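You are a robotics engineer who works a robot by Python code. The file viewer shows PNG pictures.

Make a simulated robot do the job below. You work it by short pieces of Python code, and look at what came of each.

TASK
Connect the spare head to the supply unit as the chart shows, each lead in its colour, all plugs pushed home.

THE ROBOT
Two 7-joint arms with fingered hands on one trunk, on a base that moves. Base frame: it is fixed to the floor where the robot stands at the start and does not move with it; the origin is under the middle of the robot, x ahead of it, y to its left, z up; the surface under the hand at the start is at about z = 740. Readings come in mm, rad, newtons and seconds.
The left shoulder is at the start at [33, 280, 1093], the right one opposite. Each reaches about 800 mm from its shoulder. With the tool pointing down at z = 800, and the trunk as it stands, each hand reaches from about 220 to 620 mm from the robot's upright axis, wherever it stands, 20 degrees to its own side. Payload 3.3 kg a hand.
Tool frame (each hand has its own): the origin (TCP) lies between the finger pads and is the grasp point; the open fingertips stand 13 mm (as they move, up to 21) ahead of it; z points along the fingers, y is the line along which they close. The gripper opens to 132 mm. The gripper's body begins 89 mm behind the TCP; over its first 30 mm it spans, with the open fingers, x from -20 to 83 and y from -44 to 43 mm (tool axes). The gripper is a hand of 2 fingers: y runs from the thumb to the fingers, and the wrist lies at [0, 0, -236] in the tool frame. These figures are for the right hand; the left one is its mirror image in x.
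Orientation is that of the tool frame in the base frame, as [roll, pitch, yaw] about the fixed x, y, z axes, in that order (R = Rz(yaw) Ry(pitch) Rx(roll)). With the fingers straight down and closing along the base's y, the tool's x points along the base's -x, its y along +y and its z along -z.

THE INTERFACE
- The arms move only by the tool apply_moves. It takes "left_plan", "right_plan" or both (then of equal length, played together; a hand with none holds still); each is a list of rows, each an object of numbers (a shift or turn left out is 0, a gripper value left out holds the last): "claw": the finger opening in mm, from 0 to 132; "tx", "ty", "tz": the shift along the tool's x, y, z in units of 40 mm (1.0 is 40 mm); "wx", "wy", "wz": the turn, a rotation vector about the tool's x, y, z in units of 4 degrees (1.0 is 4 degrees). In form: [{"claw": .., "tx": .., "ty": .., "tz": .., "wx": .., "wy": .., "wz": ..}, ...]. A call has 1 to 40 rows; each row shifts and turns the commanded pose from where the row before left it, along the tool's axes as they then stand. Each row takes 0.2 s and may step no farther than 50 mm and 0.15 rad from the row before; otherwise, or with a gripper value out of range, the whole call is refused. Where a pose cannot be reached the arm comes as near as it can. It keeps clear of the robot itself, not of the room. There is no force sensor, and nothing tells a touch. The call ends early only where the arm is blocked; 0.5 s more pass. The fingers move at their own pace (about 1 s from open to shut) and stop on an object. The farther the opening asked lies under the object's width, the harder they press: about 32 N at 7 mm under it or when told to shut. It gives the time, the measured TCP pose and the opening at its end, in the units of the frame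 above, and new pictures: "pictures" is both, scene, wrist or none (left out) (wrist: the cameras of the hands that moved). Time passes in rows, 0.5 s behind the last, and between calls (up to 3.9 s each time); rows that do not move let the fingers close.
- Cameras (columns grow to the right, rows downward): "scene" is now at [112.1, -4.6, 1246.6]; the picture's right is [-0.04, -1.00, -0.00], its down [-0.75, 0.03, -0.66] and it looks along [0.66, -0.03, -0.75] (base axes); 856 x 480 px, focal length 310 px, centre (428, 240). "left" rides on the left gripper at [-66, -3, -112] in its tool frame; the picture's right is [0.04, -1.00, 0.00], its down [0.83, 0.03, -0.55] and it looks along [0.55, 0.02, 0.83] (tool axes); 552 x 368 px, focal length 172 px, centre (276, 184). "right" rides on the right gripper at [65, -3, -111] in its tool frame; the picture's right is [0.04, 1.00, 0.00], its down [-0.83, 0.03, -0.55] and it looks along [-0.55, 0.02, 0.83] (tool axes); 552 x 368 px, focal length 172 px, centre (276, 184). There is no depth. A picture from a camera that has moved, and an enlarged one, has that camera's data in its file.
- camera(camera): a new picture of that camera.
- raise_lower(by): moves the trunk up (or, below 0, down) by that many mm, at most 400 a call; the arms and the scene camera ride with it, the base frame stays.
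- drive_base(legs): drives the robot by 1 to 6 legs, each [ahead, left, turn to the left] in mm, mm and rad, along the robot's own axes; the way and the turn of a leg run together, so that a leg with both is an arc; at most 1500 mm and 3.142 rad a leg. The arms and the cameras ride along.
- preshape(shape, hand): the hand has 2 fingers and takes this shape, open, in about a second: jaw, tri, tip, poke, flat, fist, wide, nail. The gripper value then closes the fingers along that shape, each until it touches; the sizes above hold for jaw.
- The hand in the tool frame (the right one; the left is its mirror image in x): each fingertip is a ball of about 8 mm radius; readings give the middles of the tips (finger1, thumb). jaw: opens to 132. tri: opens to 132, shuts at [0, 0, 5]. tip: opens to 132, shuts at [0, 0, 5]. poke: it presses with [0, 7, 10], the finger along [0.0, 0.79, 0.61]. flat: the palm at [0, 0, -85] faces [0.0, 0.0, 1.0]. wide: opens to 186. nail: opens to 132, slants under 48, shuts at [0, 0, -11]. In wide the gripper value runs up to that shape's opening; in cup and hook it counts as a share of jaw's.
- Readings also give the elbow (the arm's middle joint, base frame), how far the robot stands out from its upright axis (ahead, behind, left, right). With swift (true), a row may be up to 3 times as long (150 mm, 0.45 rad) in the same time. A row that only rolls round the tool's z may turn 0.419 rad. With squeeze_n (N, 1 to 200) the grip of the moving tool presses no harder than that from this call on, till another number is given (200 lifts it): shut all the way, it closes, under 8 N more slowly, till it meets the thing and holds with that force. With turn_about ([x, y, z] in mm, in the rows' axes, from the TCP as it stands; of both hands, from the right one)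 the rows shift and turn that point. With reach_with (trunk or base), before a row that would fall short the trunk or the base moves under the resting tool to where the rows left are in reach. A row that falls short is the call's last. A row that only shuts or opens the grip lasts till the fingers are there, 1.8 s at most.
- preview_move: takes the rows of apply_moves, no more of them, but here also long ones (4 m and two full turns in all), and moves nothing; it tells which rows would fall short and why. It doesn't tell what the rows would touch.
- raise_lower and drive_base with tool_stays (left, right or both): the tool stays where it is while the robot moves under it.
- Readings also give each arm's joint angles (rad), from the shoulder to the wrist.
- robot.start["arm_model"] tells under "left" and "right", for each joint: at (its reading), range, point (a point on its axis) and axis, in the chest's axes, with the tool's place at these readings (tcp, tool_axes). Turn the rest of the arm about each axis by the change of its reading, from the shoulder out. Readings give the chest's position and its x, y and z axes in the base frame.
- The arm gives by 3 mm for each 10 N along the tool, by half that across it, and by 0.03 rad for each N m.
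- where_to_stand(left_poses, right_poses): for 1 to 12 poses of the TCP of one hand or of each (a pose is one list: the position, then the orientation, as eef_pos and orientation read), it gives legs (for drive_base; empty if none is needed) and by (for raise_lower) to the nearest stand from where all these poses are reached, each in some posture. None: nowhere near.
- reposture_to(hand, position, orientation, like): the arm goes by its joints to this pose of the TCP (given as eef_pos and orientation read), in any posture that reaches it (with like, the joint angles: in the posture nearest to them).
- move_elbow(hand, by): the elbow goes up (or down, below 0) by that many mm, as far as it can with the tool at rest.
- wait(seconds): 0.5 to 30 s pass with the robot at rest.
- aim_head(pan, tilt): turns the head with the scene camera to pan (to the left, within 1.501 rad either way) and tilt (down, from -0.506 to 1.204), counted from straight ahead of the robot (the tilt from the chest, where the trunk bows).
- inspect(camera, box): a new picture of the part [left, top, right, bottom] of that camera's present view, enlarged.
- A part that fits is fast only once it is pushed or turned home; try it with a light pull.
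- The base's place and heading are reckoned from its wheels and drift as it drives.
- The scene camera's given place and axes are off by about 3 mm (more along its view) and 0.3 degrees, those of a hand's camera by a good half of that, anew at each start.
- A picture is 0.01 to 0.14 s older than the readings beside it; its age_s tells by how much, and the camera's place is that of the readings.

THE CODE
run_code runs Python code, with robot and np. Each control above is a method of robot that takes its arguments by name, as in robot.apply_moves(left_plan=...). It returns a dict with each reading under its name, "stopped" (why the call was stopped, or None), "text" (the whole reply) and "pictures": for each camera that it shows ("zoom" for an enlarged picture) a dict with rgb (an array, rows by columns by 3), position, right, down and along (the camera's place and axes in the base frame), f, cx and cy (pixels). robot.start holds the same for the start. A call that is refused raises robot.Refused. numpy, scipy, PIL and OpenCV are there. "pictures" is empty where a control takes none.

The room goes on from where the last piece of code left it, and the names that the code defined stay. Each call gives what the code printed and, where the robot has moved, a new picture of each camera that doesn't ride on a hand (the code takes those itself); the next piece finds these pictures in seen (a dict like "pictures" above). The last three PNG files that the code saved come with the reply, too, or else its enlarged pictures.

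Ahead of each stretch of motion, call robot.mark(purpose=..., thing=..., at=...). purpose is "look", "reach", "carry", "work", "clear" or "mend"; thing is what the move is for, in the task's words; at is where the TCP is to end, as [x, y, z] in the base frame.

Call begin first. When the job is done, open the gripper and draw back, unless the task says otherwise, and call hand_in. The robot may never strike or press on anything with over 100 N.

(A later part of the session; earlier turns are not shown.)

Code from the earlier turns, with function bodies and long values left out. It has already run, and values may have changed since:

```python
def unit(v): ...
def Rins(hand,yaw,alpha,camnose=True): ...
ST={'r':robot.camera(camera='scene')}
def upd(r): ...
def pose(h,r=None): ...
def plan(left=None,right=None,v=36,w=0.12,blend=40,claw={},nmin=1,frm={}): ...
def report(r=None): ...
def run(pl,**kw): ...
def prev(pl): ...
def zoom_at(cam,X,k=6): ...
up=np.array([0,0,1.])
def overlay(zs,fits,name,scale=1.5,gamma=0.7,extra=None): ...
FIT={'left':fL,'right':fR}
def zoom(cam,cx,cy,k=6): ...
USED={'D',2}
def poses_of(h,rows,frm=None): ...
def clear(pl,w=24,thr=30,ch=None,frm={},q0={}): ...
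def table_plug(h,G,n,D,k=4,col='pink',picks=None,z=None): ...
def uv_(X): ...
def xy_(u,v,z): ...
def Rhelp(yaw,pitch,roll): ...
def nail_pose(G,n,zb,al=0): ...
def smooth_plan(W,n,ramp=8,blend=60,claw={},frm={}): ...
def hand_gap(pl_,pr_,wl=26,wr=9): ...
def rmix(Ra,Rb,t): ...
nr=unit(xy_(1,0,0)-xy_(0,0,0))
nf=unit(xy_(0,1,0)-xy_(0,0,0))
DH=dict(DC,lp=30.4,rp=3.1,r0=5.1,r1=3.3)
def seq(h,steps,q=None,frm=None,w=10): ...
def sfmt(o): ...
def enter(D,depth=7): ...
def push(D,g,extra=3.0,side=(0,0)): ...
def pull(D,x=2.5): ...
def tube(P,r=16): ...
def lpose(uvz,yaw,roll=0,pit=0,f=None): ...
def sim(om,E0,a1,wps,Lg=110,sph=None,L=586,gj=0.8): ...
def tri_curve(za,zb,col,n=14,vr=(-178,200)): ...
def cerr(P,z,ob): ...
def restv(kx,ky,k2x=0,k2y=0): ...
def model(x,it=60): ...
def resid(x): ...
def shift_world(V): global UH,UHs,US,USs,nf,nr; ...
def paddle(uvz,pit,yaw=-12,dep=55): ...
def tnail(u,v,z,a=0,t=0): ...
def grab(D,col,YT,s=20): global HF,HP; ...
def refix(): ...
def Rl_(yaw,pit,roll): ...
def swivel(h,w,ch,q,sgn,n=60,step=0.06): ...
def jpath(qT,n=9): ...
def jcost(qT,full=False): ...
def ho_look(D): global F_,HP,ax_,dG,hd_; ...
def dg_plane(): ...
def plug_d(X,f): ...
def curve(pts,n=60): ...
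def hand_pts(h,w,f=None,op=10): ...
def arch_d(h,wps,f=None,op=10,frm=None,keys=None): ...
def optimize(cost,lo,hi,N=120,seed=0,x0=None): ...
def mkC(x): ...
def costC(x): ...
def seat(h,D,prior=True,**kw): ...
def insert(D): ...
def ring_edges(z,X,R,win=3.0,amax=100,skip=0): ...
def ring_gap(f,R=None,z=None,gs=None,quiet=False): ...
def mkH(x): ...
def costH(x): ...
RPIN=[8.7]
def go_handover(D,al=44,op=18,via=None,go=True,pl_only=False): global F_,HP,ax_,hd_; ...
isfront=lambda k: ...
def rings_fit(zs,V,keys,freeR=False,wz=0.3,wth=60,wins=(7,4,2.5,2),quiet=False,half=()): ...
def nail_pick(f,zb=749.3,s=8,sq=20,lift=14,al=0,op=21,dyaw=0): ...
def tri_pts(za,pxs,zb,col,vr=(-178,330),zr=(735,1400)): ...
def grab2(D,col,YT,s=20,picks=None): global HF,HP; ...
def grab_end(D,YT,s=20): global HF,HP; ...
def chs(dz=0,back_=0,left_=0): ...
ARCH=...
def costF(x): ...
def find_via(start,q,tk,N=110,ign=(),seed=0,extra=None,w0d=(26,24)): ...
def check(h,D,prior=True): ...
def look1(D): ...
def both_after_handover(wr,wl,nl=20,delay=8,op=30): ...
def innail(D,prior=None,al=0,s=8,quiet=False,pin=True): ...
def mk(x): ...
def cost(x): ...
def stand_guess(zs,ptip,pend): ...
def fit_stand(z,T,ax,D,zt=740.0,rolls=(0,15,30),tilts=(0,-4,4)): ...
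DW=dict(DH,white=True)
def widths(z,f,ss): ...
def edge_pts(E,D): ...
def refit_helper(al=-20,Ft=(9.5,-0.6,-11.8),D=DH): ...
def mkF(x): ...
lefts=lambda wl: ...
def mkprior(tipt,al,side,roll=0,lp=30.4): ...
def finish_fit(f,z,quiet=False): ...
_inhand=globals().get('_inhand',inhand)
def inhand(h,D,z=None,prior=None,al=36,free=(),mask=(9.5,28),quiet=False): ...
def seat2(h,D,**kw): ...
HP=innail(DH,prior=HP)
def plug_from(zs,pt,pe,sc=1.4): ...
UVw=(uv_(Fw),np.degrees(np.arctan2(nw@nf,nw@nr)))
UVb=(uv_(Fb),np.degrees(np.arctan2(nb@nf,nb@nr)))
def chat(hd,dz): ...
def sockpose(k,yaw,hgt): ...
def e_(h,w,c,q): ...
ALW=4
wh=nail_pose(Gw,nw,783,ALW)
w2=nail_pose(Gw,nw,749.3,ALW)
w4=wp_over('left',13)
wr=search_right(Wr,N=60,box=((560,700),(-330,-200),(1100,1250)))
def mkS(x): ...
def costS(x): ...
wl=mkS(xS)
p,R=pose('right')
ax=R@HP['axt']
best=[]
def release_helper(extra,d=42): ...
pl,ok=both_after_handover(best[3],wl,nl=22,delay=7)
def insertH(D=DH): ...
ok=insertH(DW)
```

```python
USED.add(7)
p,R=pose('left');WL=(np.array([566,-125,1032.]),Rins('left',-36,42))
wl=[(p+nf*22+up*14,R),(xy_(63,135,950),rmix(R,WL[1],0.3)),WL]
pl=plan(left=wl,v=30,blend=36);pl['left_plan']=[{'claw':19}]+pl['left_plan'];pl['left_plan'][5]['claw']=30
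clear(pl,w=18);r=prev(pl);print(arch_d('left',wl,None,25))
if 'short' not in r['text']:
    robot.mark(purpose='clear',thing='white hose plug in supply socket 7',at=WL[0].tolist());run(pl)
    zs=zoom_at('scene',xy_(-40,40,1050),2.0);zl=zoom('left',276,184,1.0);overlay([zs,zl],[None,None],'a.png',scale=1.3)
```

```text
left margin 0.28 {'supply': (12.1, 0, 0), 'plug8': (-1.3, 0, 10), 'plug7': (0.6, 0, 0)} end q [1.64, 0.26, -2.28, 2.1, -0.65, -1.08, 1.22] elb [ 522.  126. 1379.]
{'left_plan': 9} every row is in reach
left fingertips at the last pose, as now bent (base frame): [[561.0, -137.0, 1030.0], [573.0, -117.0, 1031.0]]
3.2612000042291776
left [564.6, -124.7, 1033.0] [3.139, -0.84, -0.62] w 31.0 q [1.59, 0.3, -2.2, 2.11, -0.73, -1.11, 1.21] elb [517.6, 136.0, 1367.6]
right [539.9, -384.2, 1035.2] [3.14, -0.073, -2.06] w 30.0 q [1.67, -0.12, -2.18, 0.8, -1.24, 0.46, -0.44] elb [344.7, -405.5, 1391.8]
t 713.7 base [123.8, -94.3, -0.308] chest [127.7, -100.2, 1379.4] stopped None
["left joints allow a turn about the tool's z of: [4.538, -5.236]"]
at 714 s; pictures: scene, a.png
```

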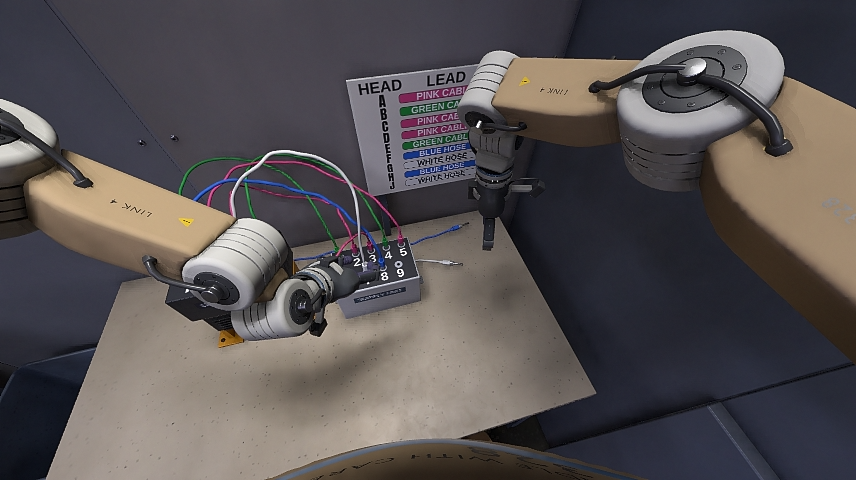

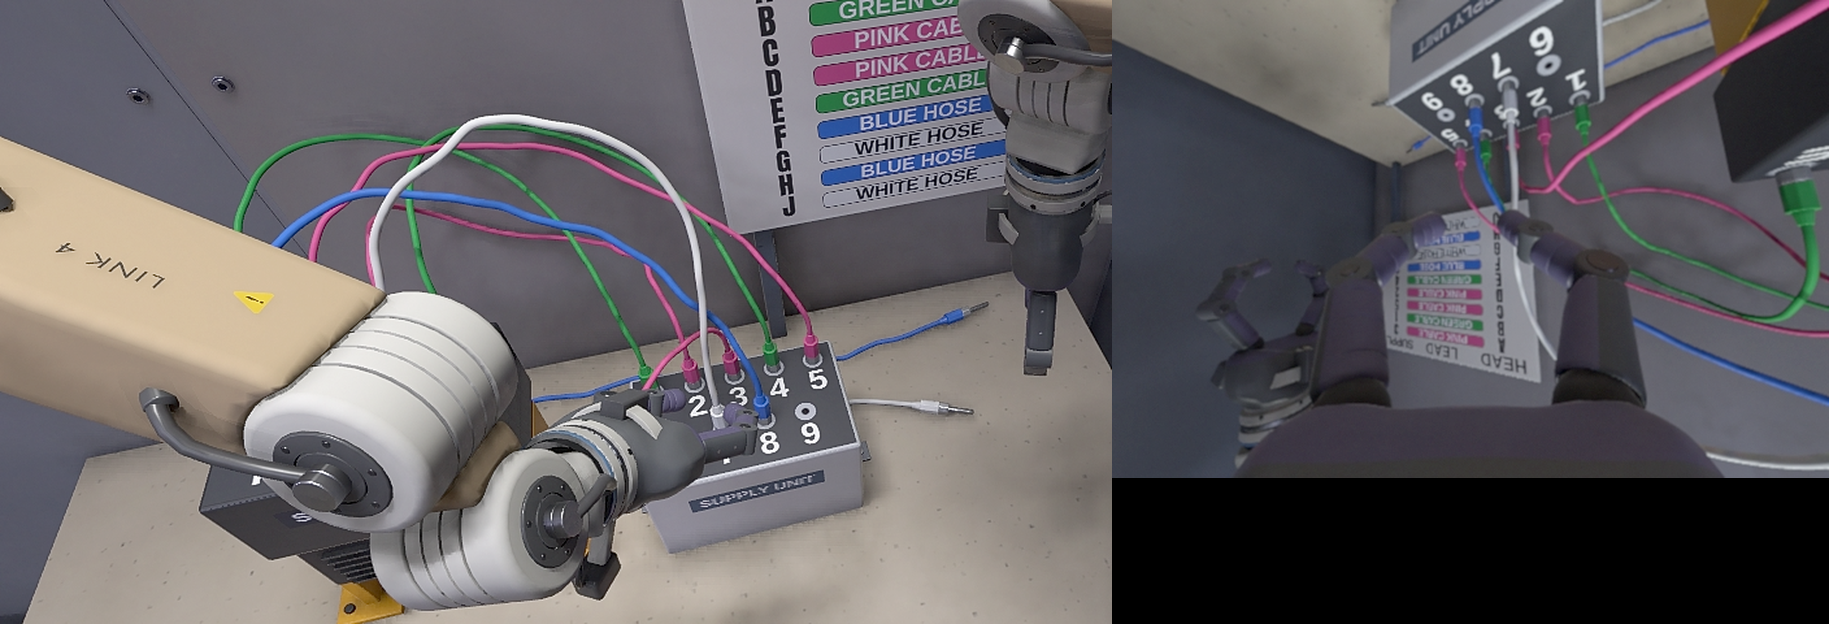

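```python
o,q=seq('right',[('turn',14),('ride',-230),('arm',[wh]),('arm',[w2])]);print(sfmt(o),q.round(2))
robot.mark(purpose='reach',thing='plug of the back white hose',at=w2[0].tolist())
r=upd(robot.drive_base(legs=[[0,0,float(np.radians(14)+0.308)]],tool_stays='right'));report()
print([l for l in r['text'].split('\n') if not l.startswith(('left_','right_'))])
```

```text
0.14 75 rwall | 9.00 78 rwall | 0.18 76 supply | 9.00 1000000000 None [ 1.57  0.56 -2.05  0.94 -1.18  0.22 -0.41]
left [511.5, 110.4, 1034.0] [-3.141, -0.839, -0.063] w 31.0 q [1.59, 0.3, -2.21, 2.1, -0.71, -1.11, 1.19] elb [335.5, 312.9, 1369.0]
right [539.3, -382.4, 1034.3] [3.14, -0.07, -2.056] w 30.0 q [1.79, 0.92, -2.07, 1.92, -1.29, 0.02, 0.13] elb [451.5, -528.1, 1412.2]
t 718.8 base [124.5, -99.8, 0.244] chest [127.3, -99.2, 1380.2] stopped None
['time_s: 718.8', 'trunk travel left (down, up): [-662.0, 99.0]', 'robot x, y, heading: [124.5, -99.8, 0.244]', 'stands out: [454.0, 302.0, 411.0, 571.0]', 'chest position: [127.3, -99.2, 1380.2]', 'chest axes: [[0.9697, 0.2441, -0.0052], [-0.2441, 0.9697, 0.0011], [0.0053, 0.0002, 1.0]]', 'head pan, tilt: [-0.051, 0.901]']
at 719 s; pictures: scene
```

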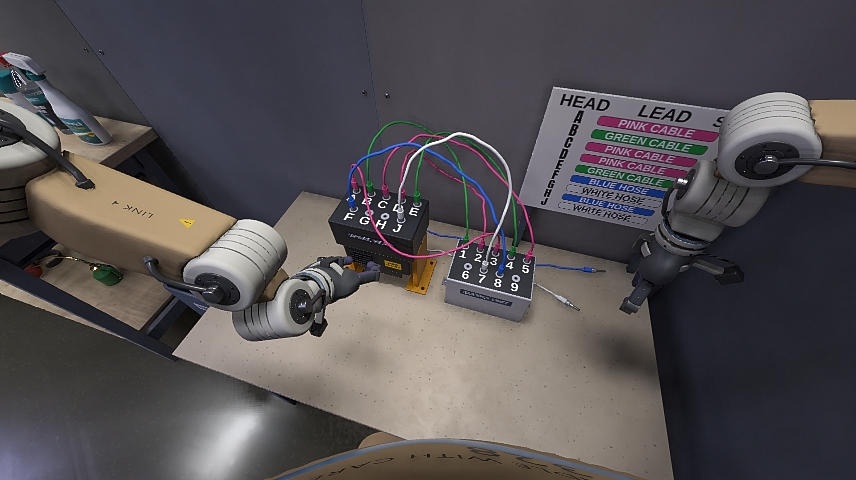

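```python
zs18=zs;zs14=zoom_at('scene',xy_(-40,40,1050),2.4)
V=refix();shift_world(V);ARCHUV={k:np.array([uv_(x) for x in a]) for k,a in ARCH.items()}
zs=zoom_at('scene',xy_(310,-20,746),5);overlay([zs,zs14],[None,None],'a.png',scale=1.15,extra=[[xy_(*UVw[0]),xy_(*UVb[0])],None])
```

```text
refix 4 holes, shift [-0.09 -0.93  0.  ] turn -0.03
at 719 s; pictures: a.png
```

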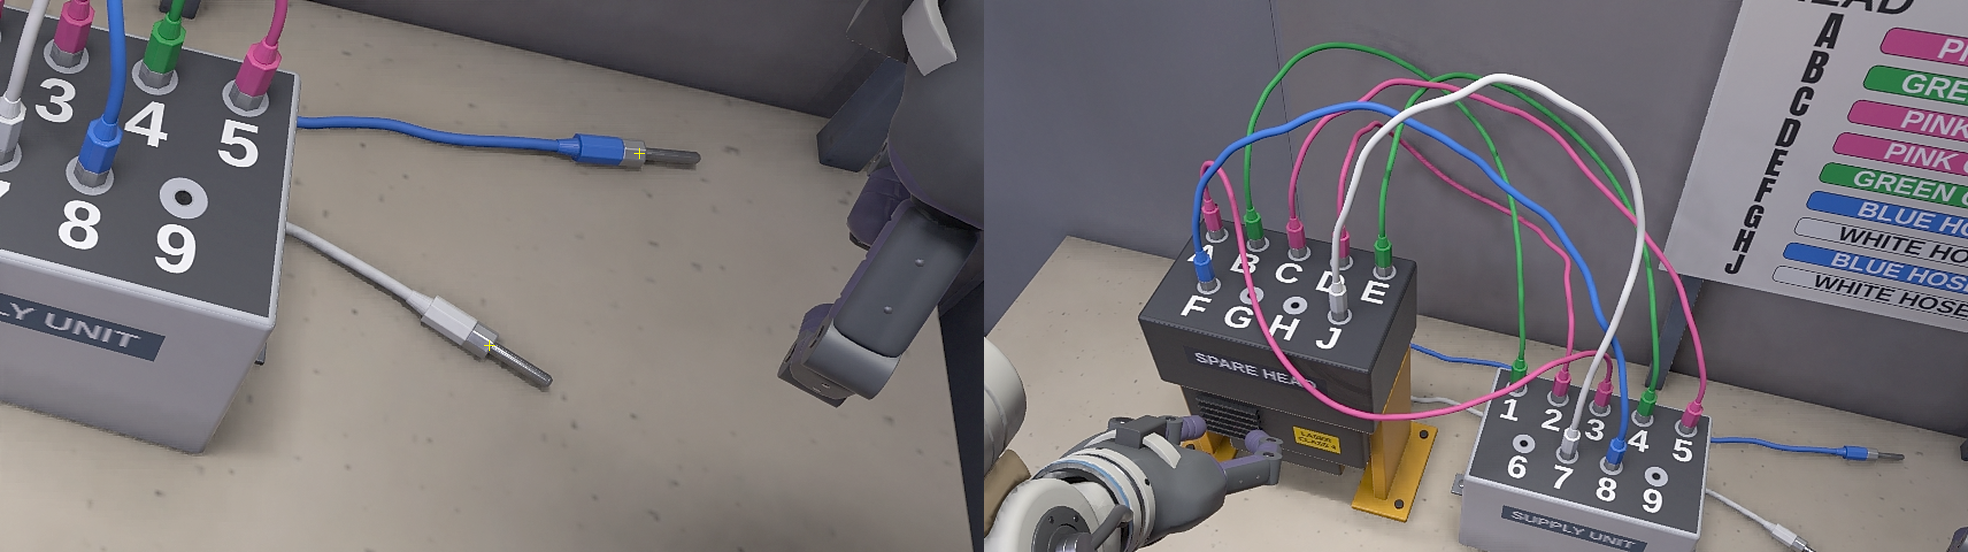

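```python
Fw,nw=plug_from(zs,(549,385),(408,294),1.15);Gw=Fw-8*nw;wh=nail_pose(Gw,nw,783,ALW)
r=upd(robot.raise_lower(by=-225));report()
pl=plan(right=[(wh[0]+[-45,0,16],wh[1]),wh],v=28,blend=30);clear(pl,w=30,thr=60);r=prev(pl)
if 'short' not in r['text'] and not ST['r']['stopped']:
    run(pl);fw=table_plug('right',Fw-19*nw,nw,DH,col='white');overlay([fw['z']],[fw],'a.png',scale=1.6)
```

```text
[308.5  20.9 747. ] len 72.8 dir 24
left [510.9, 111.7, 808.7] [-3.141, -0.839, -0.063] w 31.0 q [0.98, 0.58, -1.45, 2.13, -0.7, -1.25, 0.41] elb [249.8, 365.2, 1006.8]
right [540.0, -383.2, 808.6] [3.14, -0.07, -2.056] w 30.0 q [1.63, 0.98, -1.77, 1.93, -1.46, -0.05, 0.12] elb [452.8, -540.5, 1154.1]
t 722.1 base [124.5, -99.8, 0.244] chest [133.3, -97.6, 1156.3] stopped None
right margin 0.00 {'table': (18.0, 6, 0)} end q [1.44, 0.56, -1.58, 0.78, -1.46, -0.07, -0.59] elb [ 500. -429. 1113.]
{'right_plan': 7} every row is in reach
right fingertips at the last pose, as now bent (base frame): [[654.0, -365.0, 785.0], [696.0, -389.0, 785.0]]
left [511.0, 111.6, 809.1] [-3.141, -0.839, -0.063] w 31.0 q [0.98, 0.58, -1.46, 2.13, -0.7, -1.25, 0.41] elb [251.0, 365.8, 1006.9]
right [674.5, -377.3, 773.9] [-3.138, -0.071, -2.085] w 30.0 q [1.64, 0.57, -2.09, 1.02, -1.22, 0.25, -0.32] elb [499.7, -429.7, 1149.3]
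t 724.6 base [124.5, -99.8, 0.244] chest [134.0, -97.3, 1155.5] stopped None
["right joints allow a turn about the tool's z of: [3.491, -2.967]"]
right G [ 677.9  -371.42  748.69] n [-0.48 -0.88  0.  ] roll -1.5 inl 0.89 G-ball [  3.57   6.21 -19.93]
at 725 s; pictures: scene, a.png
```

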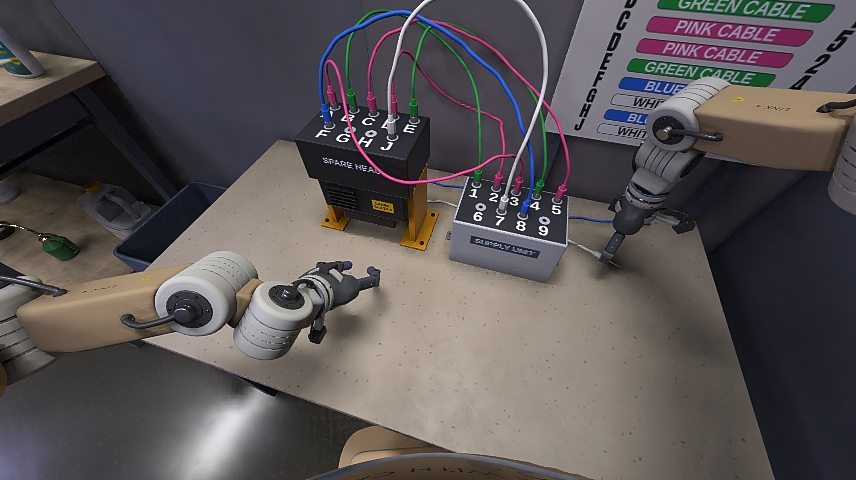

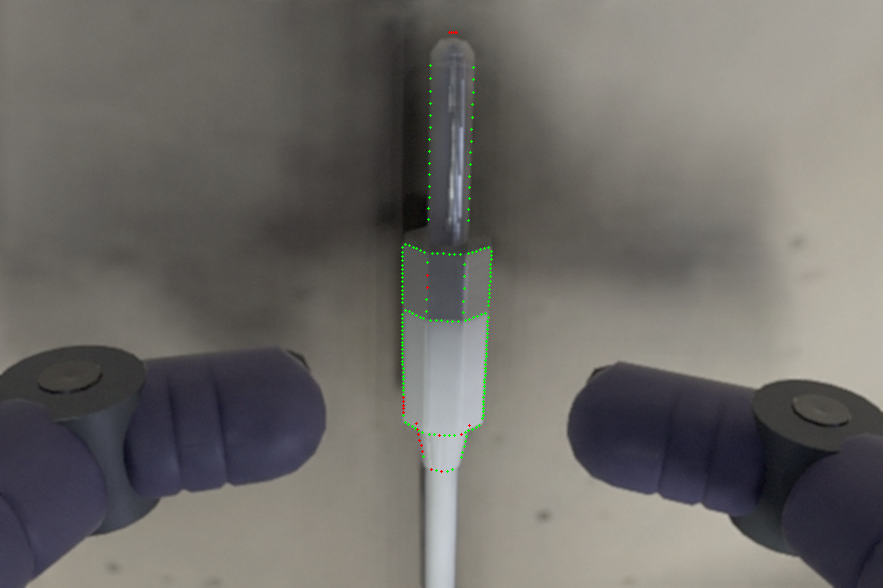

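```python
G=fw['F']+8*fw['ax'];r=prev(plan(right=[nail_pose(G,fw['n'],761,ALW),nail_pose(G,fw['n'],750.0,ALW)],v=9,w=0.06,blend=4))
if 'short' not in r['text']:
    nail_pick(fw,zb=750.0,al=ALW,op=24)
    RPIN[0]=8.1;HP=innail(DH,al=ALW);overlay([HP['z'],zoom('right',276,184,1.3)],[HP,None],'a.png',scale=1.3)
```

```text
{'right_plan': 6} every row is in reach
right fingertips at the last pose, as now bent (base frame): [[652.0, -370.0, 750.0], [694.0, -393.0, 750.0]]
left [510.8, 111.5, 809.2] [-3.141, -0.839, -0.063] w 31.0 q [0.98, 0.58, -1.46, 2.13, -0.7, -1.25, 0.41] elb [251.0, 365.8, 1006.9]
right [671.7, -382.8, 753.9] [3.14, -0.068, -2.072] w 8.5 q [1.59, 0.56, -2.09, 0.98, -1.18, 0.25, -0.36] elb [500.4, -431.7, 1136.4]
t 728.7 base [124.5, -99.8, 0.244] chest [133.9, -97.4, 1155.5] stopped None
["right joints allow a turn about the tool's z of: [3.665, -2.793]"]
helper F_t [  8.57  -0.48 -10.62] alpha 2.9 side -0.6 s 8.6 off -0.0 roll 6 inl 0.73 depth fix -3.400000000000027
at 729 s; pictures: scene, a.png
```

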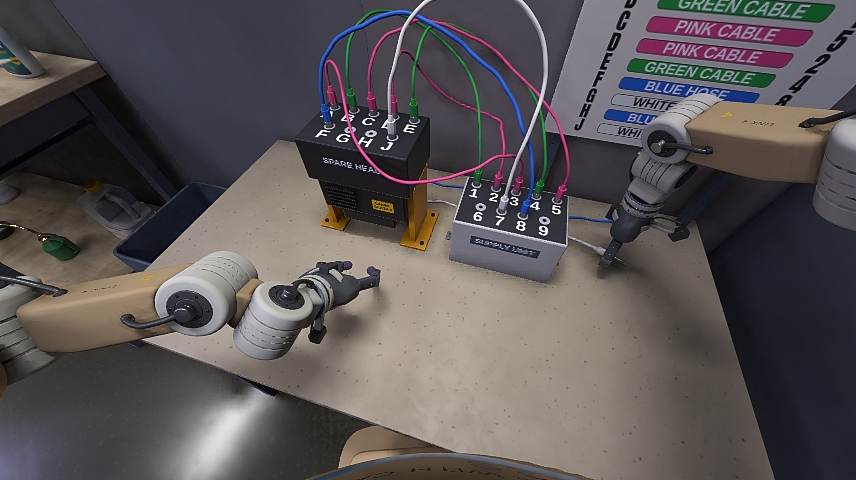

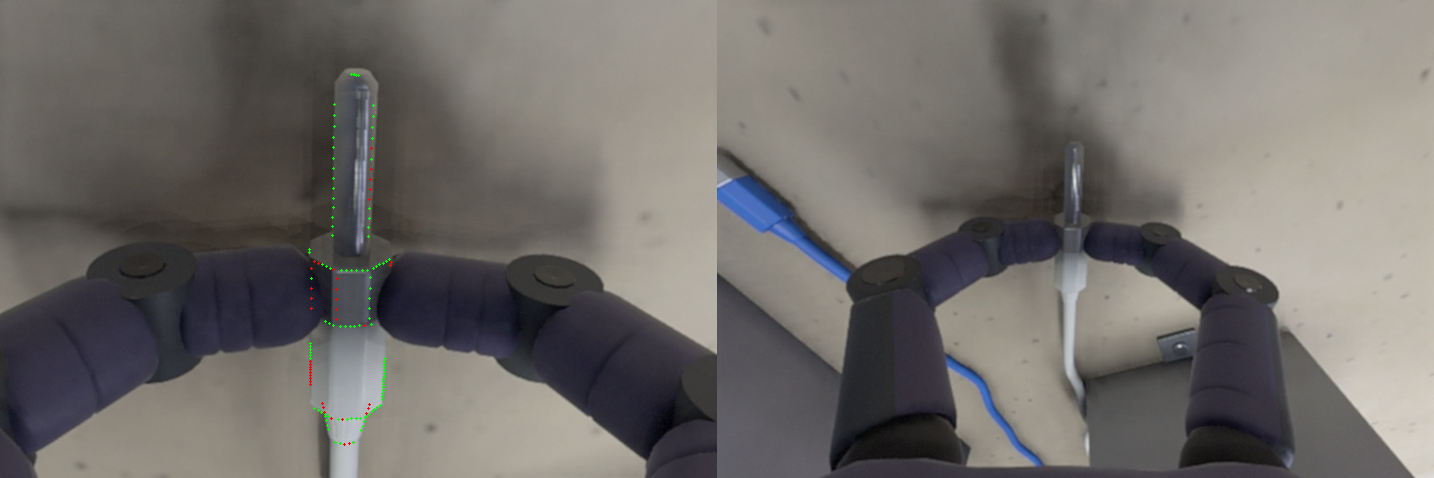

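```python
p0,R0=pose('right')
for (u,v,yw,pt) in [(345,15,-5,52),(345,15,-15,48),(360,5,-10,45),(340,30,-10,52)]:
    W1=(xy_(u,v,850),Rhelp(yw,pt,0))
    lift=[(xy_(u-3,v+25,1290),Rhelp(yw,pt,0)),(xy_(325,125,1352),Rhelp(-8,50,0)),(xy_(265,185,1356),Rhelp(0,52,0)),(xy_(185,185,1356),Rhelp(12,52,0))]
    o,q=seq('right',[('arm',[(p0+up*35+nr*8,rmix(R0,W1[1],0.25)),W1]),('ride',225),('turn',-17.6),('arm',lift[:1]),('arm',lift[1:2]),('arm',lift[2:3]),('arm',lift[3:])]);print((u,v,yw,pt),sfmt(o),q.round(2))
```

```text
(345, 15, -5, 52) 0.30 12 rwall | 9.00 9 rwall | 0.51 21 rwall | 0.31 74 rwall | 0.14 65 rwall | 0.12 1000000000 None | 0.16 1000000000 None [ 2.35  0.22 -1.52  1.83 -1.31  0.11 -0.34]
(345, 15, -15, 48) 0.28 45 rwall | 9.00 42 rwall | 0.42 49 rwall | 0.23 88 rwall | 0.12 64 rwall | 0.10 1000000000 None | 0.13 1000000000 None [ 2.33  0.22 -1.49  1.83 -1.33  0.1  -0.35]
(360, 5, -10, 45) 0.30 9 rwall | 9.00 6 rwall | 0.47 18 rwall | 0.34 62 rwall | 0.12 64 rwall | 0.11 1000000000 None | 0.14 1000000000 None [ 2.33  0.22 -1.49  1.83 -1.33  0.11 -0.35]
(340, 30, -10, 52) 0.29 29 rwall | 9.00 26 rwall | 0.45 35 rwall | 0.23 79 rwall | 0.13 64 rwall | 0.12 1000000000 None | 0.15 1000000000 None [ 2.34  0.22 -1.51  1.83 -1.32  0.11 -0.34]
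at 729 s; pictures: none, as the robot has not moved
```

```python
W1=(xy_(343,15,850),Rhelp(-19,48,0))
lift=[(xy_(340,40,1290),Rhelp(-15,48,0)),(xy_(325,125,1352),Rhelp(-8,50,0)),(xy_(265,185,1356),Rhelp(0,52,0)),(xy_(185,185,1356),Rhelp(12,52,0))]
w1=[(p0+up*35+nr*8,rmix(R0,W1[1],0.25)),W1]
o,q=seq('right',[('arm',w1),('ride',225),('turn',-17.6),('arm',lift)]);print(sfmt(o),q.round(2))
pl=plan(right=w1,v=25,w=0.10,blend=30);clear(pl,w=10,thr=70);r=prev(pl)
if 'short' not in r['text']:
    robot.mark(purpose='carry',thing='back white hose, drawn out from behind the supply',at=lift[-1][0].tolist());run(pl)
    r=upd(robot.raise_lower(by=225));report();print(uv_(np.array(r['right_elbow'])))
```

```text
0.25 66 rwall | 9.00 63 rwall | 0.33 67 rwall | 0.10 64 rwall [ 2.33  0.22 -1.49  1.83 -1.34  0.1  -0.35]
right margin 0.27 {'table': (6.2, 0, 8), 'rwall': (67.0, 9, 23)} end q [1.8, 0.96, -2.13, 2.03, -1.19, -0.81, 0.04] elb [ 453. -537. 1177.]
{'right_plan': 10} every row is in reach
right fingertips at the last pose, as now bent (base frame): [[658.0, -416.0, 851.0], [675.0, -421.0, 867.0]]
left [511.0, 111.4, 809.1] [-3.141, -0.839, -0.063] w 31.0 q [0.99, 0.59, -1.48, 2.12, -0.67, -1.25, 0.4] elb [253.4, 363.4, 1009.9]
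right [673.2, -420.5, 849.6] [-2.411, -0.002, -1.9] w 8.4 q [1.81, 0.96, -2.13, 2.04, -1.2, -0.81, 0.06] elb [454.5, -535.3, 1177.6]
t 731.3 base [124.5, -99.8, 0.244] chest [133.7, -96.0, 1156.9] stopped None
["right joints allow a turn about the tool's z of: [2.967, -3.142]"]
left [510.8, 111.4, 1032.6] [-3.141, -0.839, -0.063] w 31.0 q [0.69, 0.58, -1.21, 2.11, -0.48, -1.26, -0.03] elb [202.7, 354.7, 1189.0]
right [673.4, -422.5, 1073.2] [-2.407, 0.0, -1.9] w 8.6 q [1.3, 1.03, -1.46, 1.98, -1.44, -0.91, -0.09] elb [433.4, -551.9, 1336.7]
t 734.8 base [124.5, -99.8, 0.244] chest [126.2, -99.3, 1379.5] stopped None
[ 494.99  241.08 1336.7 ]
at 735 s; pictures: scene
```

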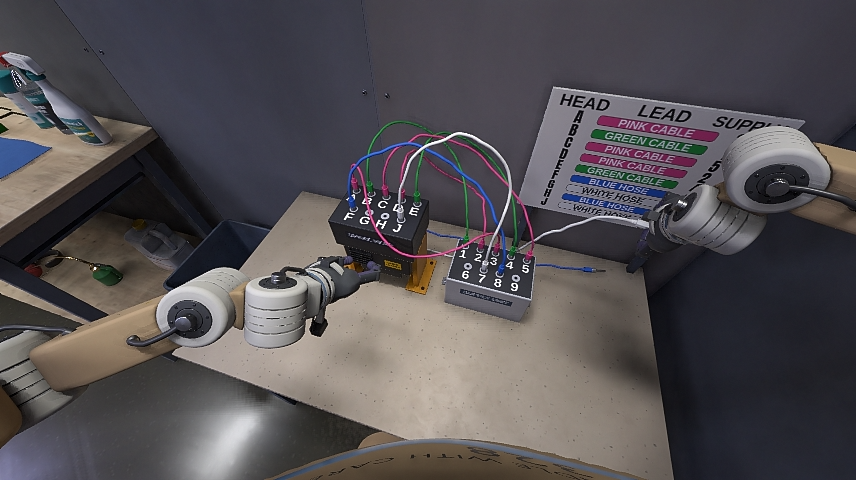

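```python
zs=zoom_at('scene',xy_(170,-20,930),3.2);zr=zoom('right',276,184,1.0);overlay([zs,zr],[None,None],'a.png',scale=1.3)
o,q=seq('right',[('turn',-17.6),('arm',lift)]);print(sfmt(o),q.round(2))
```

```text
0.03 49 rwall | 0.00 61 rwall [ 2.24  0.2  -1.36  1.8  -1.47  0.05 -0.38]
at 736 s; pictures: a.png
```

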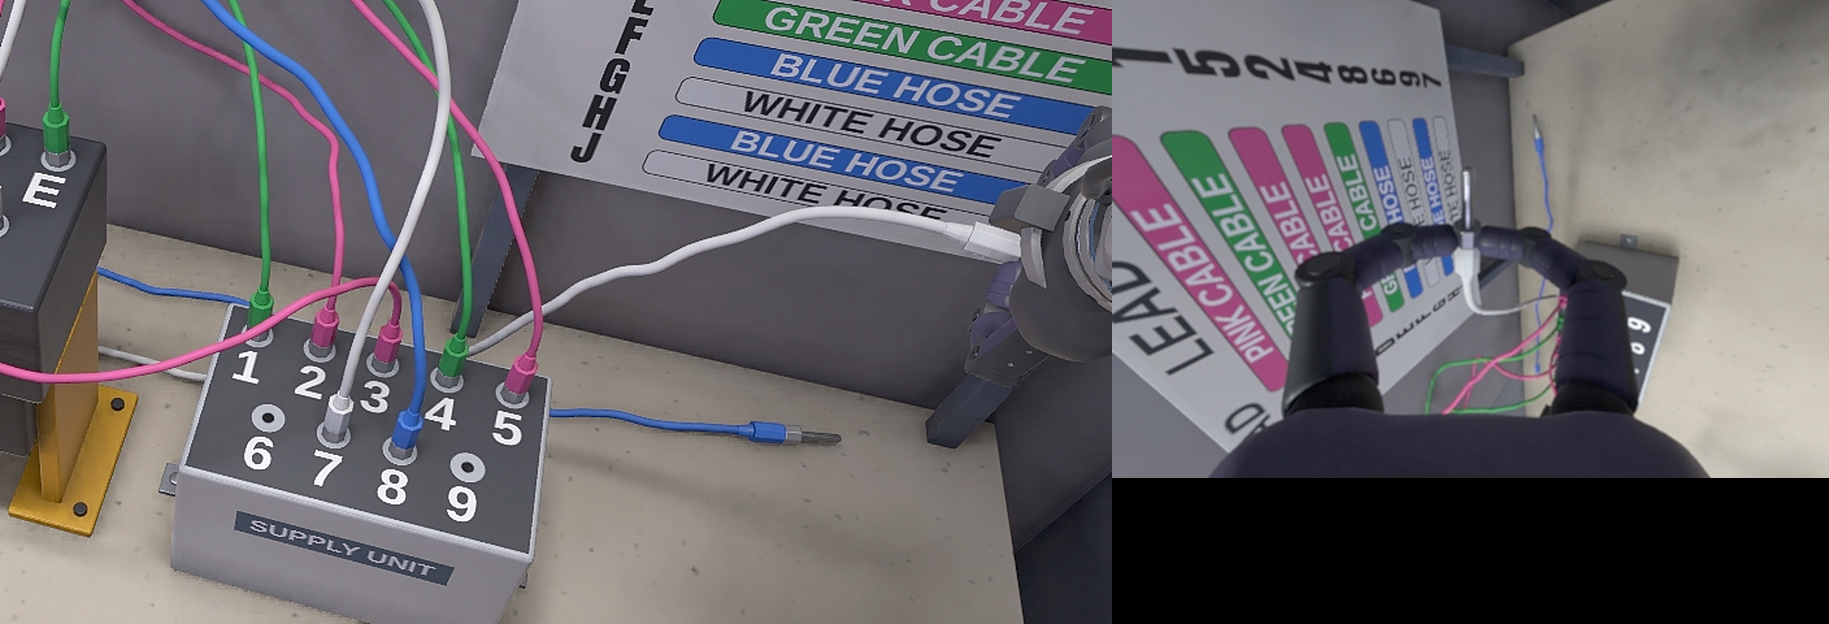

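```python
for (u,yw) in ((385,-15),(395,-22),(405,-25)):
    lift=[(xy_(u-10,15,1230),Rhelp(yw,48,0)),(xy_(u,25,1345),Rhelp(yw,48,0)),(xy_(u-35,125,1354),Rhelp(yw+6,50,0)),(xy_(285,185,1356),Rhelp(-3,52,0)),(xy_(185,185,1356),Rhelp(12,52,0))]
    o,q=seq('right',[('turn',-17.6),('arm',lift[:2]),('arm',lift[2:4]),('arm',lift[4:])],q=np.array([1.6,1.0,-1.9,2.0,-1.3,-0.85,0.0]));print(u,yw,sfmt(o),q.round(2))
```

```text
385 -15 0.23 55 rwall | 0.13 73 rwall | 0.04 49 rwall | 0.04 111 rwall [ 2.27  0.21 -1.41  1.81 -1.42  0.07 -0.37]
395 -22 0.23 55 rwall | 0.08 87 rwall | 0.02 60 rwall | 0.03 111 rwall [ 2.26  0.21 -1.39  1.81 -1.44  0.06 -0.37]
405 -25 0.23 55 rwall | 0.07 88 rwall | 0.02 61 rwall | 0.02 111 rwall [ 2.26  0.21 -1.39  1.81 -1.44  0.06 -0.37]
at 736 s; pictures: none, as the robot has not moved
```

```python
r=upd(robot.drive_base(legs=[[0,0,float(-0.308-0.244)]],tool_stays='right'));report()
lift=[(xy_(378,15,1230),Rhelp(-13,48,0)),(xy_(390,25,1345),Rhelp(-12,48,0)),(xy_(355,125,1354),Rhelp(-5,50,0)),(xy_(285,185,1356),Rhelp(3,52,0)),(xy_(185,185,1356),Rhelp(12,52,0))]
pl=smooth_plan({'right':lift},30,ramp=6,blend=70);clear(pl,w=10,thr=70);r=prev(pl)
```

```text
left [563.7, -126.3, 1034.6] [3.14, -0.839, -0.618] w 31.0 q [0.69, 0.58, -1.2, 2.11, -0.48, -1.27, -0.03] elb [433.3, 242.7, 1188.9]
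right [672.3, -424.7, 1074.1] [-2.408, 0.001, -1.907] w 8.5 q [1.38, 0.22, -1.51, 1.15, -0.96, -0.73, -0.88] elb [314.6, -494.4, 1329.3]
t 740.8 base [122.8, -98.9, -0.312] chest [127.3, -100.4, 1379.6] stopped None
right margin 0.02 {'rwall': (40.7, 19, 23)} end q [2.18, 0.2, -1.38, 1.79, -1.44, 0.05, -0.4] elb [ 272. -473. 1552.]
{'right_plan': 30} every row is in reach
right fingertips at the last pose, as now bent (base frame): [[502.0, -252.0, 1359.0], [520.0, -248.0, 1373.0]]
at 741 s; pictures: scene
```

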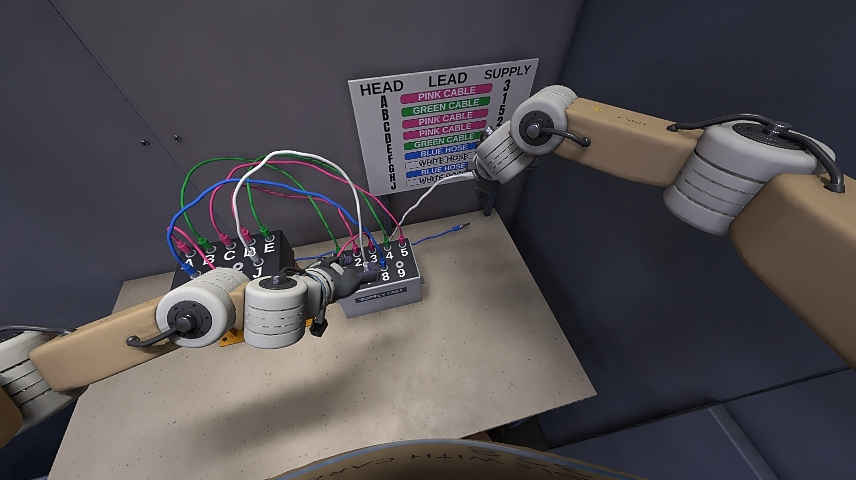

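```python
Wstand=(xy_(5,240,860),Rins('left',-47,50))
pl=smooth_plan({'right':lift[:2],'left':[Wstand]},16,ramp=5,blend=70);clear(pl,w=10,thr=60);r=prev(pl)
if 'short' not in r['text']:
    run(pl);zs=zoom_at('scene',xy_(200,0,830),3.5);zr=zoom('right',340,200,2.0);overlay([zs,zr],[None,None],'a.png',scale=1.3)
```

```text
right margin 0.07 {} end q [1.96, 0.28, -1.41, 1.02, -1.4, -0.26, -0.96] elb [ 293. -503. 1494.]
left margin 0.41 {} end q [0.72, 0.66, -1.97, 1.82, 0.38, -0.82, -0.43] elb [ 423.  265. 1187.]
{'right_plan': 16, 'left_plan': 16} every row is in reach
left fingertips at the last pose, as now bent (base frame): [[467.0, -81.0, 855.0], [500.0, -49.0, 856.0]]
right fingertips at the last pose, as now bent (base frame): [[642.0, -464.0, 1347.0], [659.0, -468.0, 1363.0]]
left [482.2, -61.9, 858.1] [3.138, -0.699, -0.815] w 31.0 q [0.67, 0.67, -1.92, 1.82, 0.38, -0.81, -0.48] elb [412.9, 270.0, 1182.6]
right [656.7, -468.4, 1344.0] [-2.408, -0.004, -1.783] w 8.4 q [2.05, 0.3, -1.61, 1.11, -1.31, -0.12, -0.85] elb [282.5, -502.9, 1513.7]
t 745.2 base [122.8, -98.9, -0.312] chest [127.0, -99.5, 1380.3] stopped None
["left joints allow a turn about the tool's z of: [2.967, -4.887]", "right joints allow a turn about the tool's z of: [4.014, -2.618]"]
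at 747 s; pictures: scene, a.png
```

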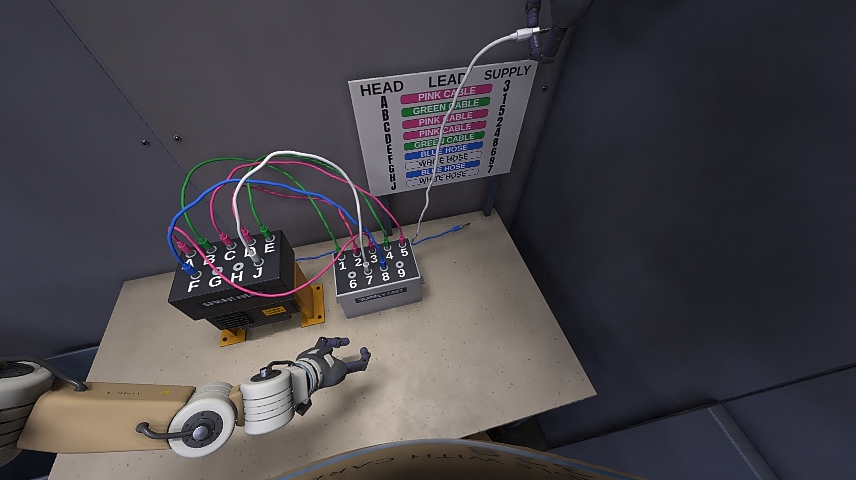

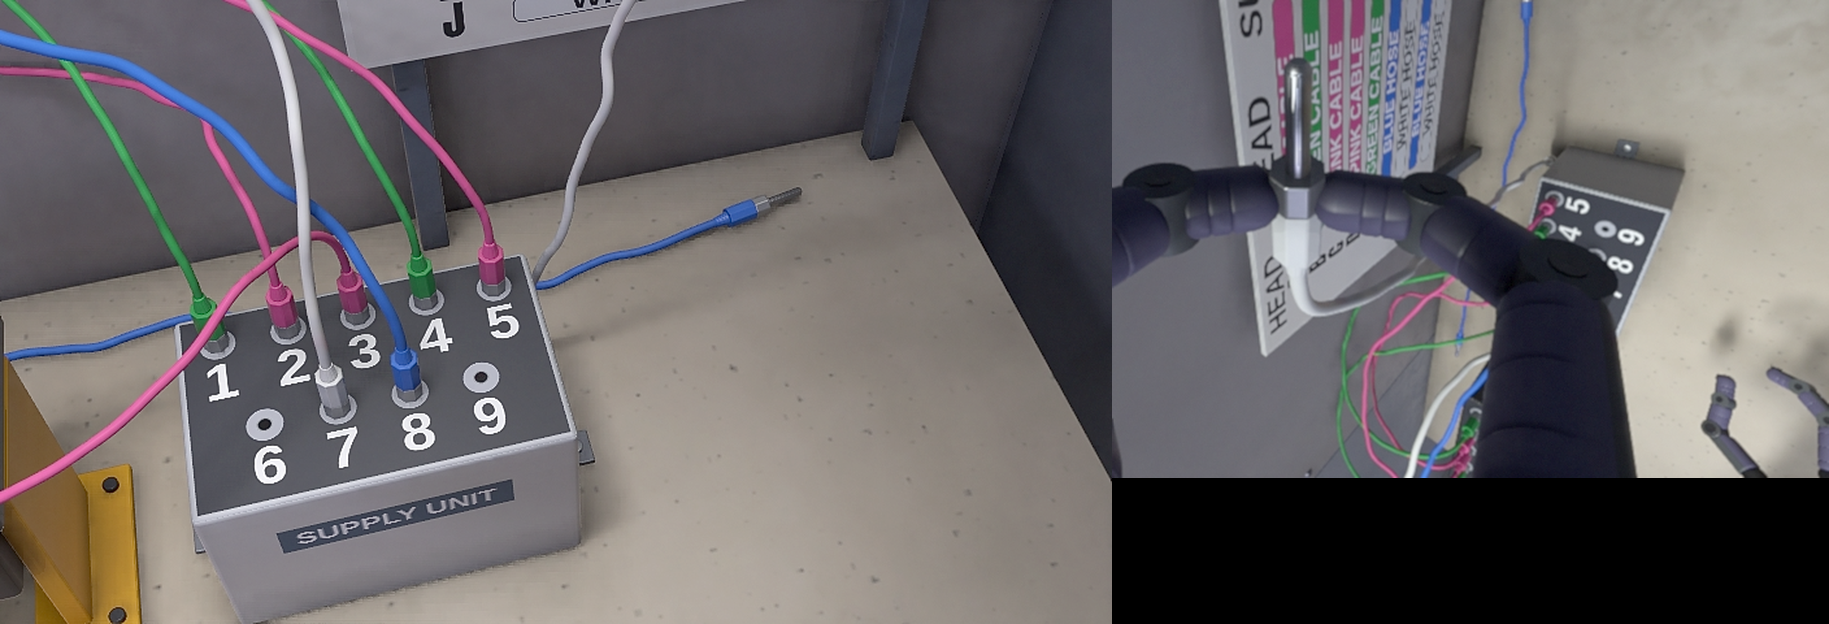

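```python
lift2=[(xy_(398,45,1358),Rhelp(-11,48,0)),(xy_(365,135,1358),Rhelp(-5,50,0)),(xy_(285,185,1358),Rhelp(3,52,0)),(xy_(175,180,1358),Rhelp(12,52,0))]
pl=smooth_plan({'right':lift2},22,ramp=7,blend=50);clear(pl,w=10,thr=60);r=prev(pl)
if 'short' not in r['text']:
    run(pl);zl=zoom('left',260,120,2.0);zs=zoom_at('scene',xy_(130,190,765),4)
    overlay([zs,zl],[None,None],'a.png',scale=1.2)
```

```text
right margin 0.07 {'rwall': (32.8, 8, 23)} end q [2.22, 0.17, -1.44, 1.75, -1.39, 0.07, -0.4] elb [ 270. -463. 1560.]
{'right_plan': 22} every row is in reach
right fingertips at the last pose, as now bent (base frame): [[509.0, -242.0, 1363.0], [527.0, -238.0, 1377.0]]
left [482.4, -61.4, 858.1] [3.138, -0.699, -0.815] w 31.0 q [0.68, 0.67, -1.92, 1.82, 0.37, -0.81, -0.47] elb [412.7, 270.9, 1183.4]
right [523.9, -238.3, 1358.7] [-2.472, 0.001, -1.362] w 8.8 q [2.4, 0.18, -1.68, 1.8, -1.14, 0.18, -0.31] elb [237.8, -454.3, 1596.9]
t 757.1 base [122.8, -98.9, -0.312] chest [127.6, -98.3, 1380.8] stopped None
["right joints allow a turn about the tool's z of: [3.316, -2.967]"]
at 759 s; pictures: scene, a.png
```

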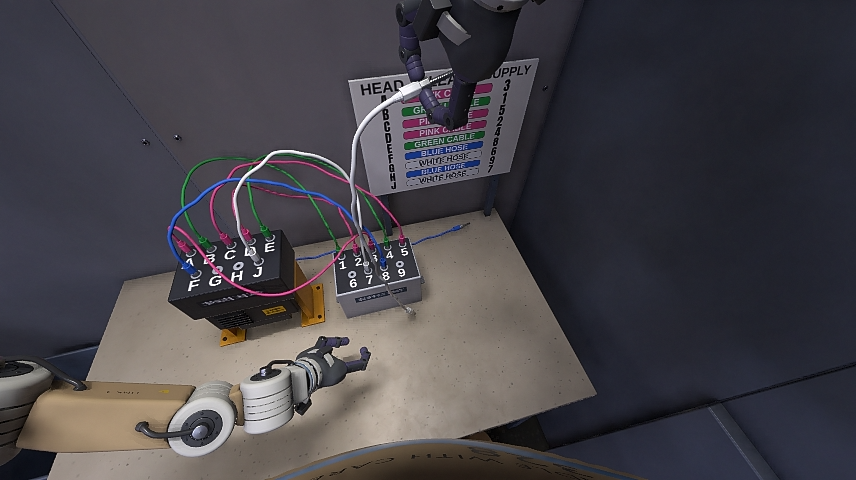

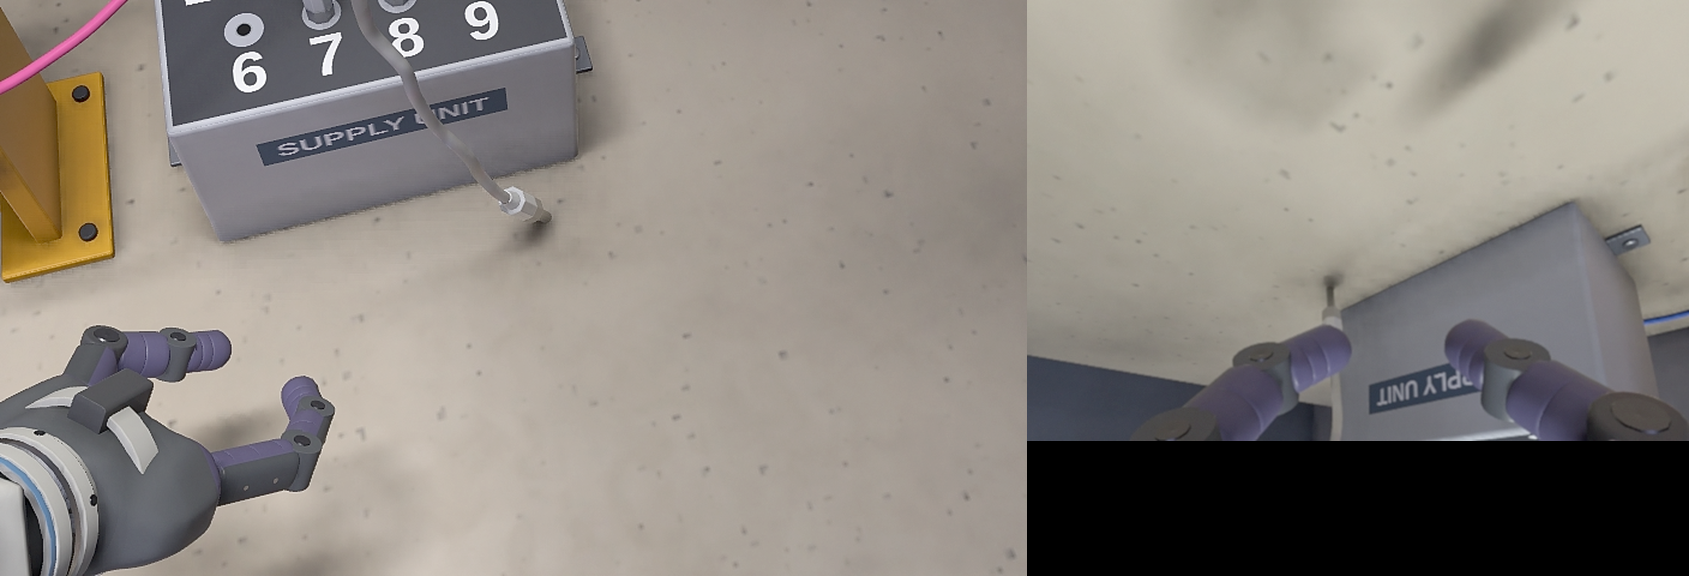

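```python
p,R=pose('right');w=(xy_(130,215,1363),R)
pl=smooth_plan({'right':[w]},9,ramp=4,blend=0);r=prev(pl)
if 'short' not in r['text']:
    run(pl);zl=zoom('left',250,125,2.4);zs=zoom_at('scene',xy_(100,185,765),5)
    overlay([zs,zl],[None,None],'a.png',scale=1.2)
```

```text
{'right_plan': 9} every row is in reach
right fingertips at the last pose, as now bent (base frame): [[479.0, -195.0, 1367.0], [497.0, -191.0, 1382.0]]
left [482.4, -61.4, 858.1] [3.136, -0.699, -0.815] w 31.0 q [0.68, 0.67, -1.92, 1.82, 0.37, -0.81, -0.47] elb [414.5, 270.3, 1182.7]
right [495.0, -191.0, 1364.1] [-2.472, -0.001, -1.362] w 8.8 q [2.47, 0.07, -1.61, 1.83, -1.16, 0.21, -0.15] elb [233.0, -422.8, 1610.6]
t 765.7 base [122.8, -98.9, -0.312] chest [127.5, -97.9, 1381.3] stopped None
["right joints allow a turn about the tool's z of: [3.142, -2.967]"]
at 768 s; pictures: scene, a.png
```

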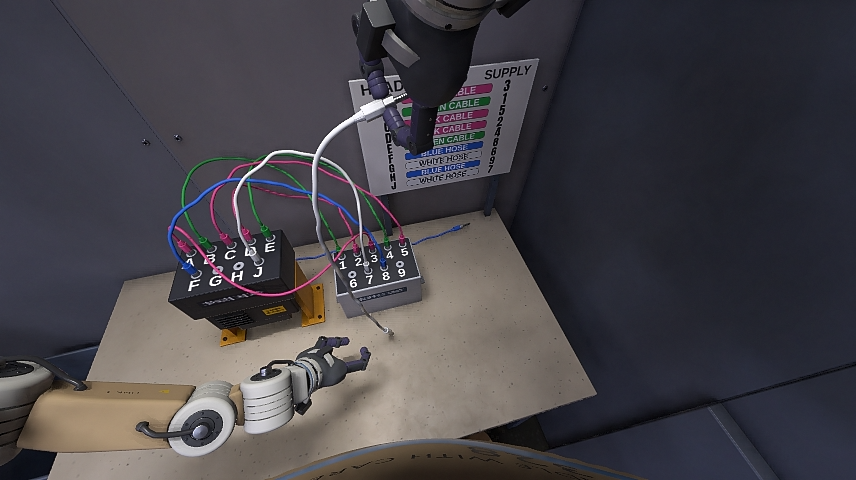

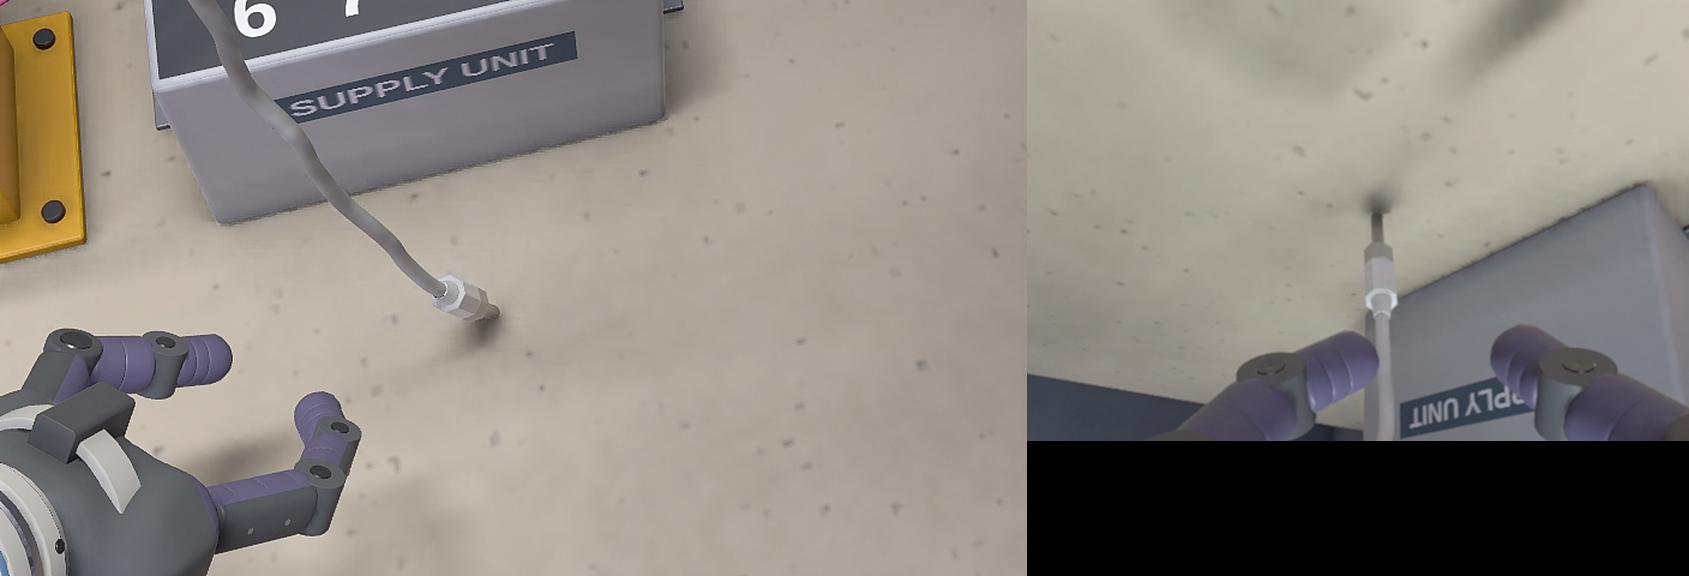

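```python
T,axp=stand_guess(zs,(497/1.2,314/1.2),(441/1.2,292/1.2));print(uv_(T),axp)
p,R=pose('right');pl=smooth_plan({'right':[(p+up*10,R)],'left':[(xy_(8,258,818),Rins('left',-48,41))]},7,ramp=3,blend=0);r=prev(pl)
if 'short' not in r['text']:
    robot.mark(purpose='reach',thing='hanging plug of the white hose',at=xy_(60,205,792).tolist())
    run(pl);zl=zoom('left',276,140,2.6);zs=zoom_at('scene',xy_(70,200,765),5)
    overlay([zs,zl],[None,None],'a.png',scale=1.2)
```

```text
[ 90.79 184.95 742.  ] [-0.15  0.29  0.95]
{'right_plan': 7, 'left_plan': 7} every row is in reach
left fingertips at the last pose, as now bent (base frame): [[448.0, -85.0, 815.0], [481.0, -54.0, 816.0]]
right fingertips at the last pose, as now bent (base frame): [[479.0, -195.0, 1377.0], [497.0, -191.0, 1392.0]]
left [461.4, -67.0, 818.2] [-3.134, -0.852, -0.843] w 31.0 q [0.52, 0.55, -2.03, 1.54, 0.75, -0.58, -0.62] elb [377.0, 247.2, 1146.4]
right [494.0, -192.0, 1375.0] [-2.472, -0.001, -1.362] w 8.8 q [2.49, 0.07, -1.61, 1.8, -1.17, 0.23, -0.17] elb [228.3, -419.9, 1613.1]
t 769.4 base [122.8, -98.9, -0.312] chest [125.7, -99.5, 1380.2] stopped None
["left joints allow a turn about the tool's z of: [2.618, -4.887]", "right joints allow a turn about the tool's z of: [3.142, -2.967]"]
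at 771 s; pictures: scene, a.png
```

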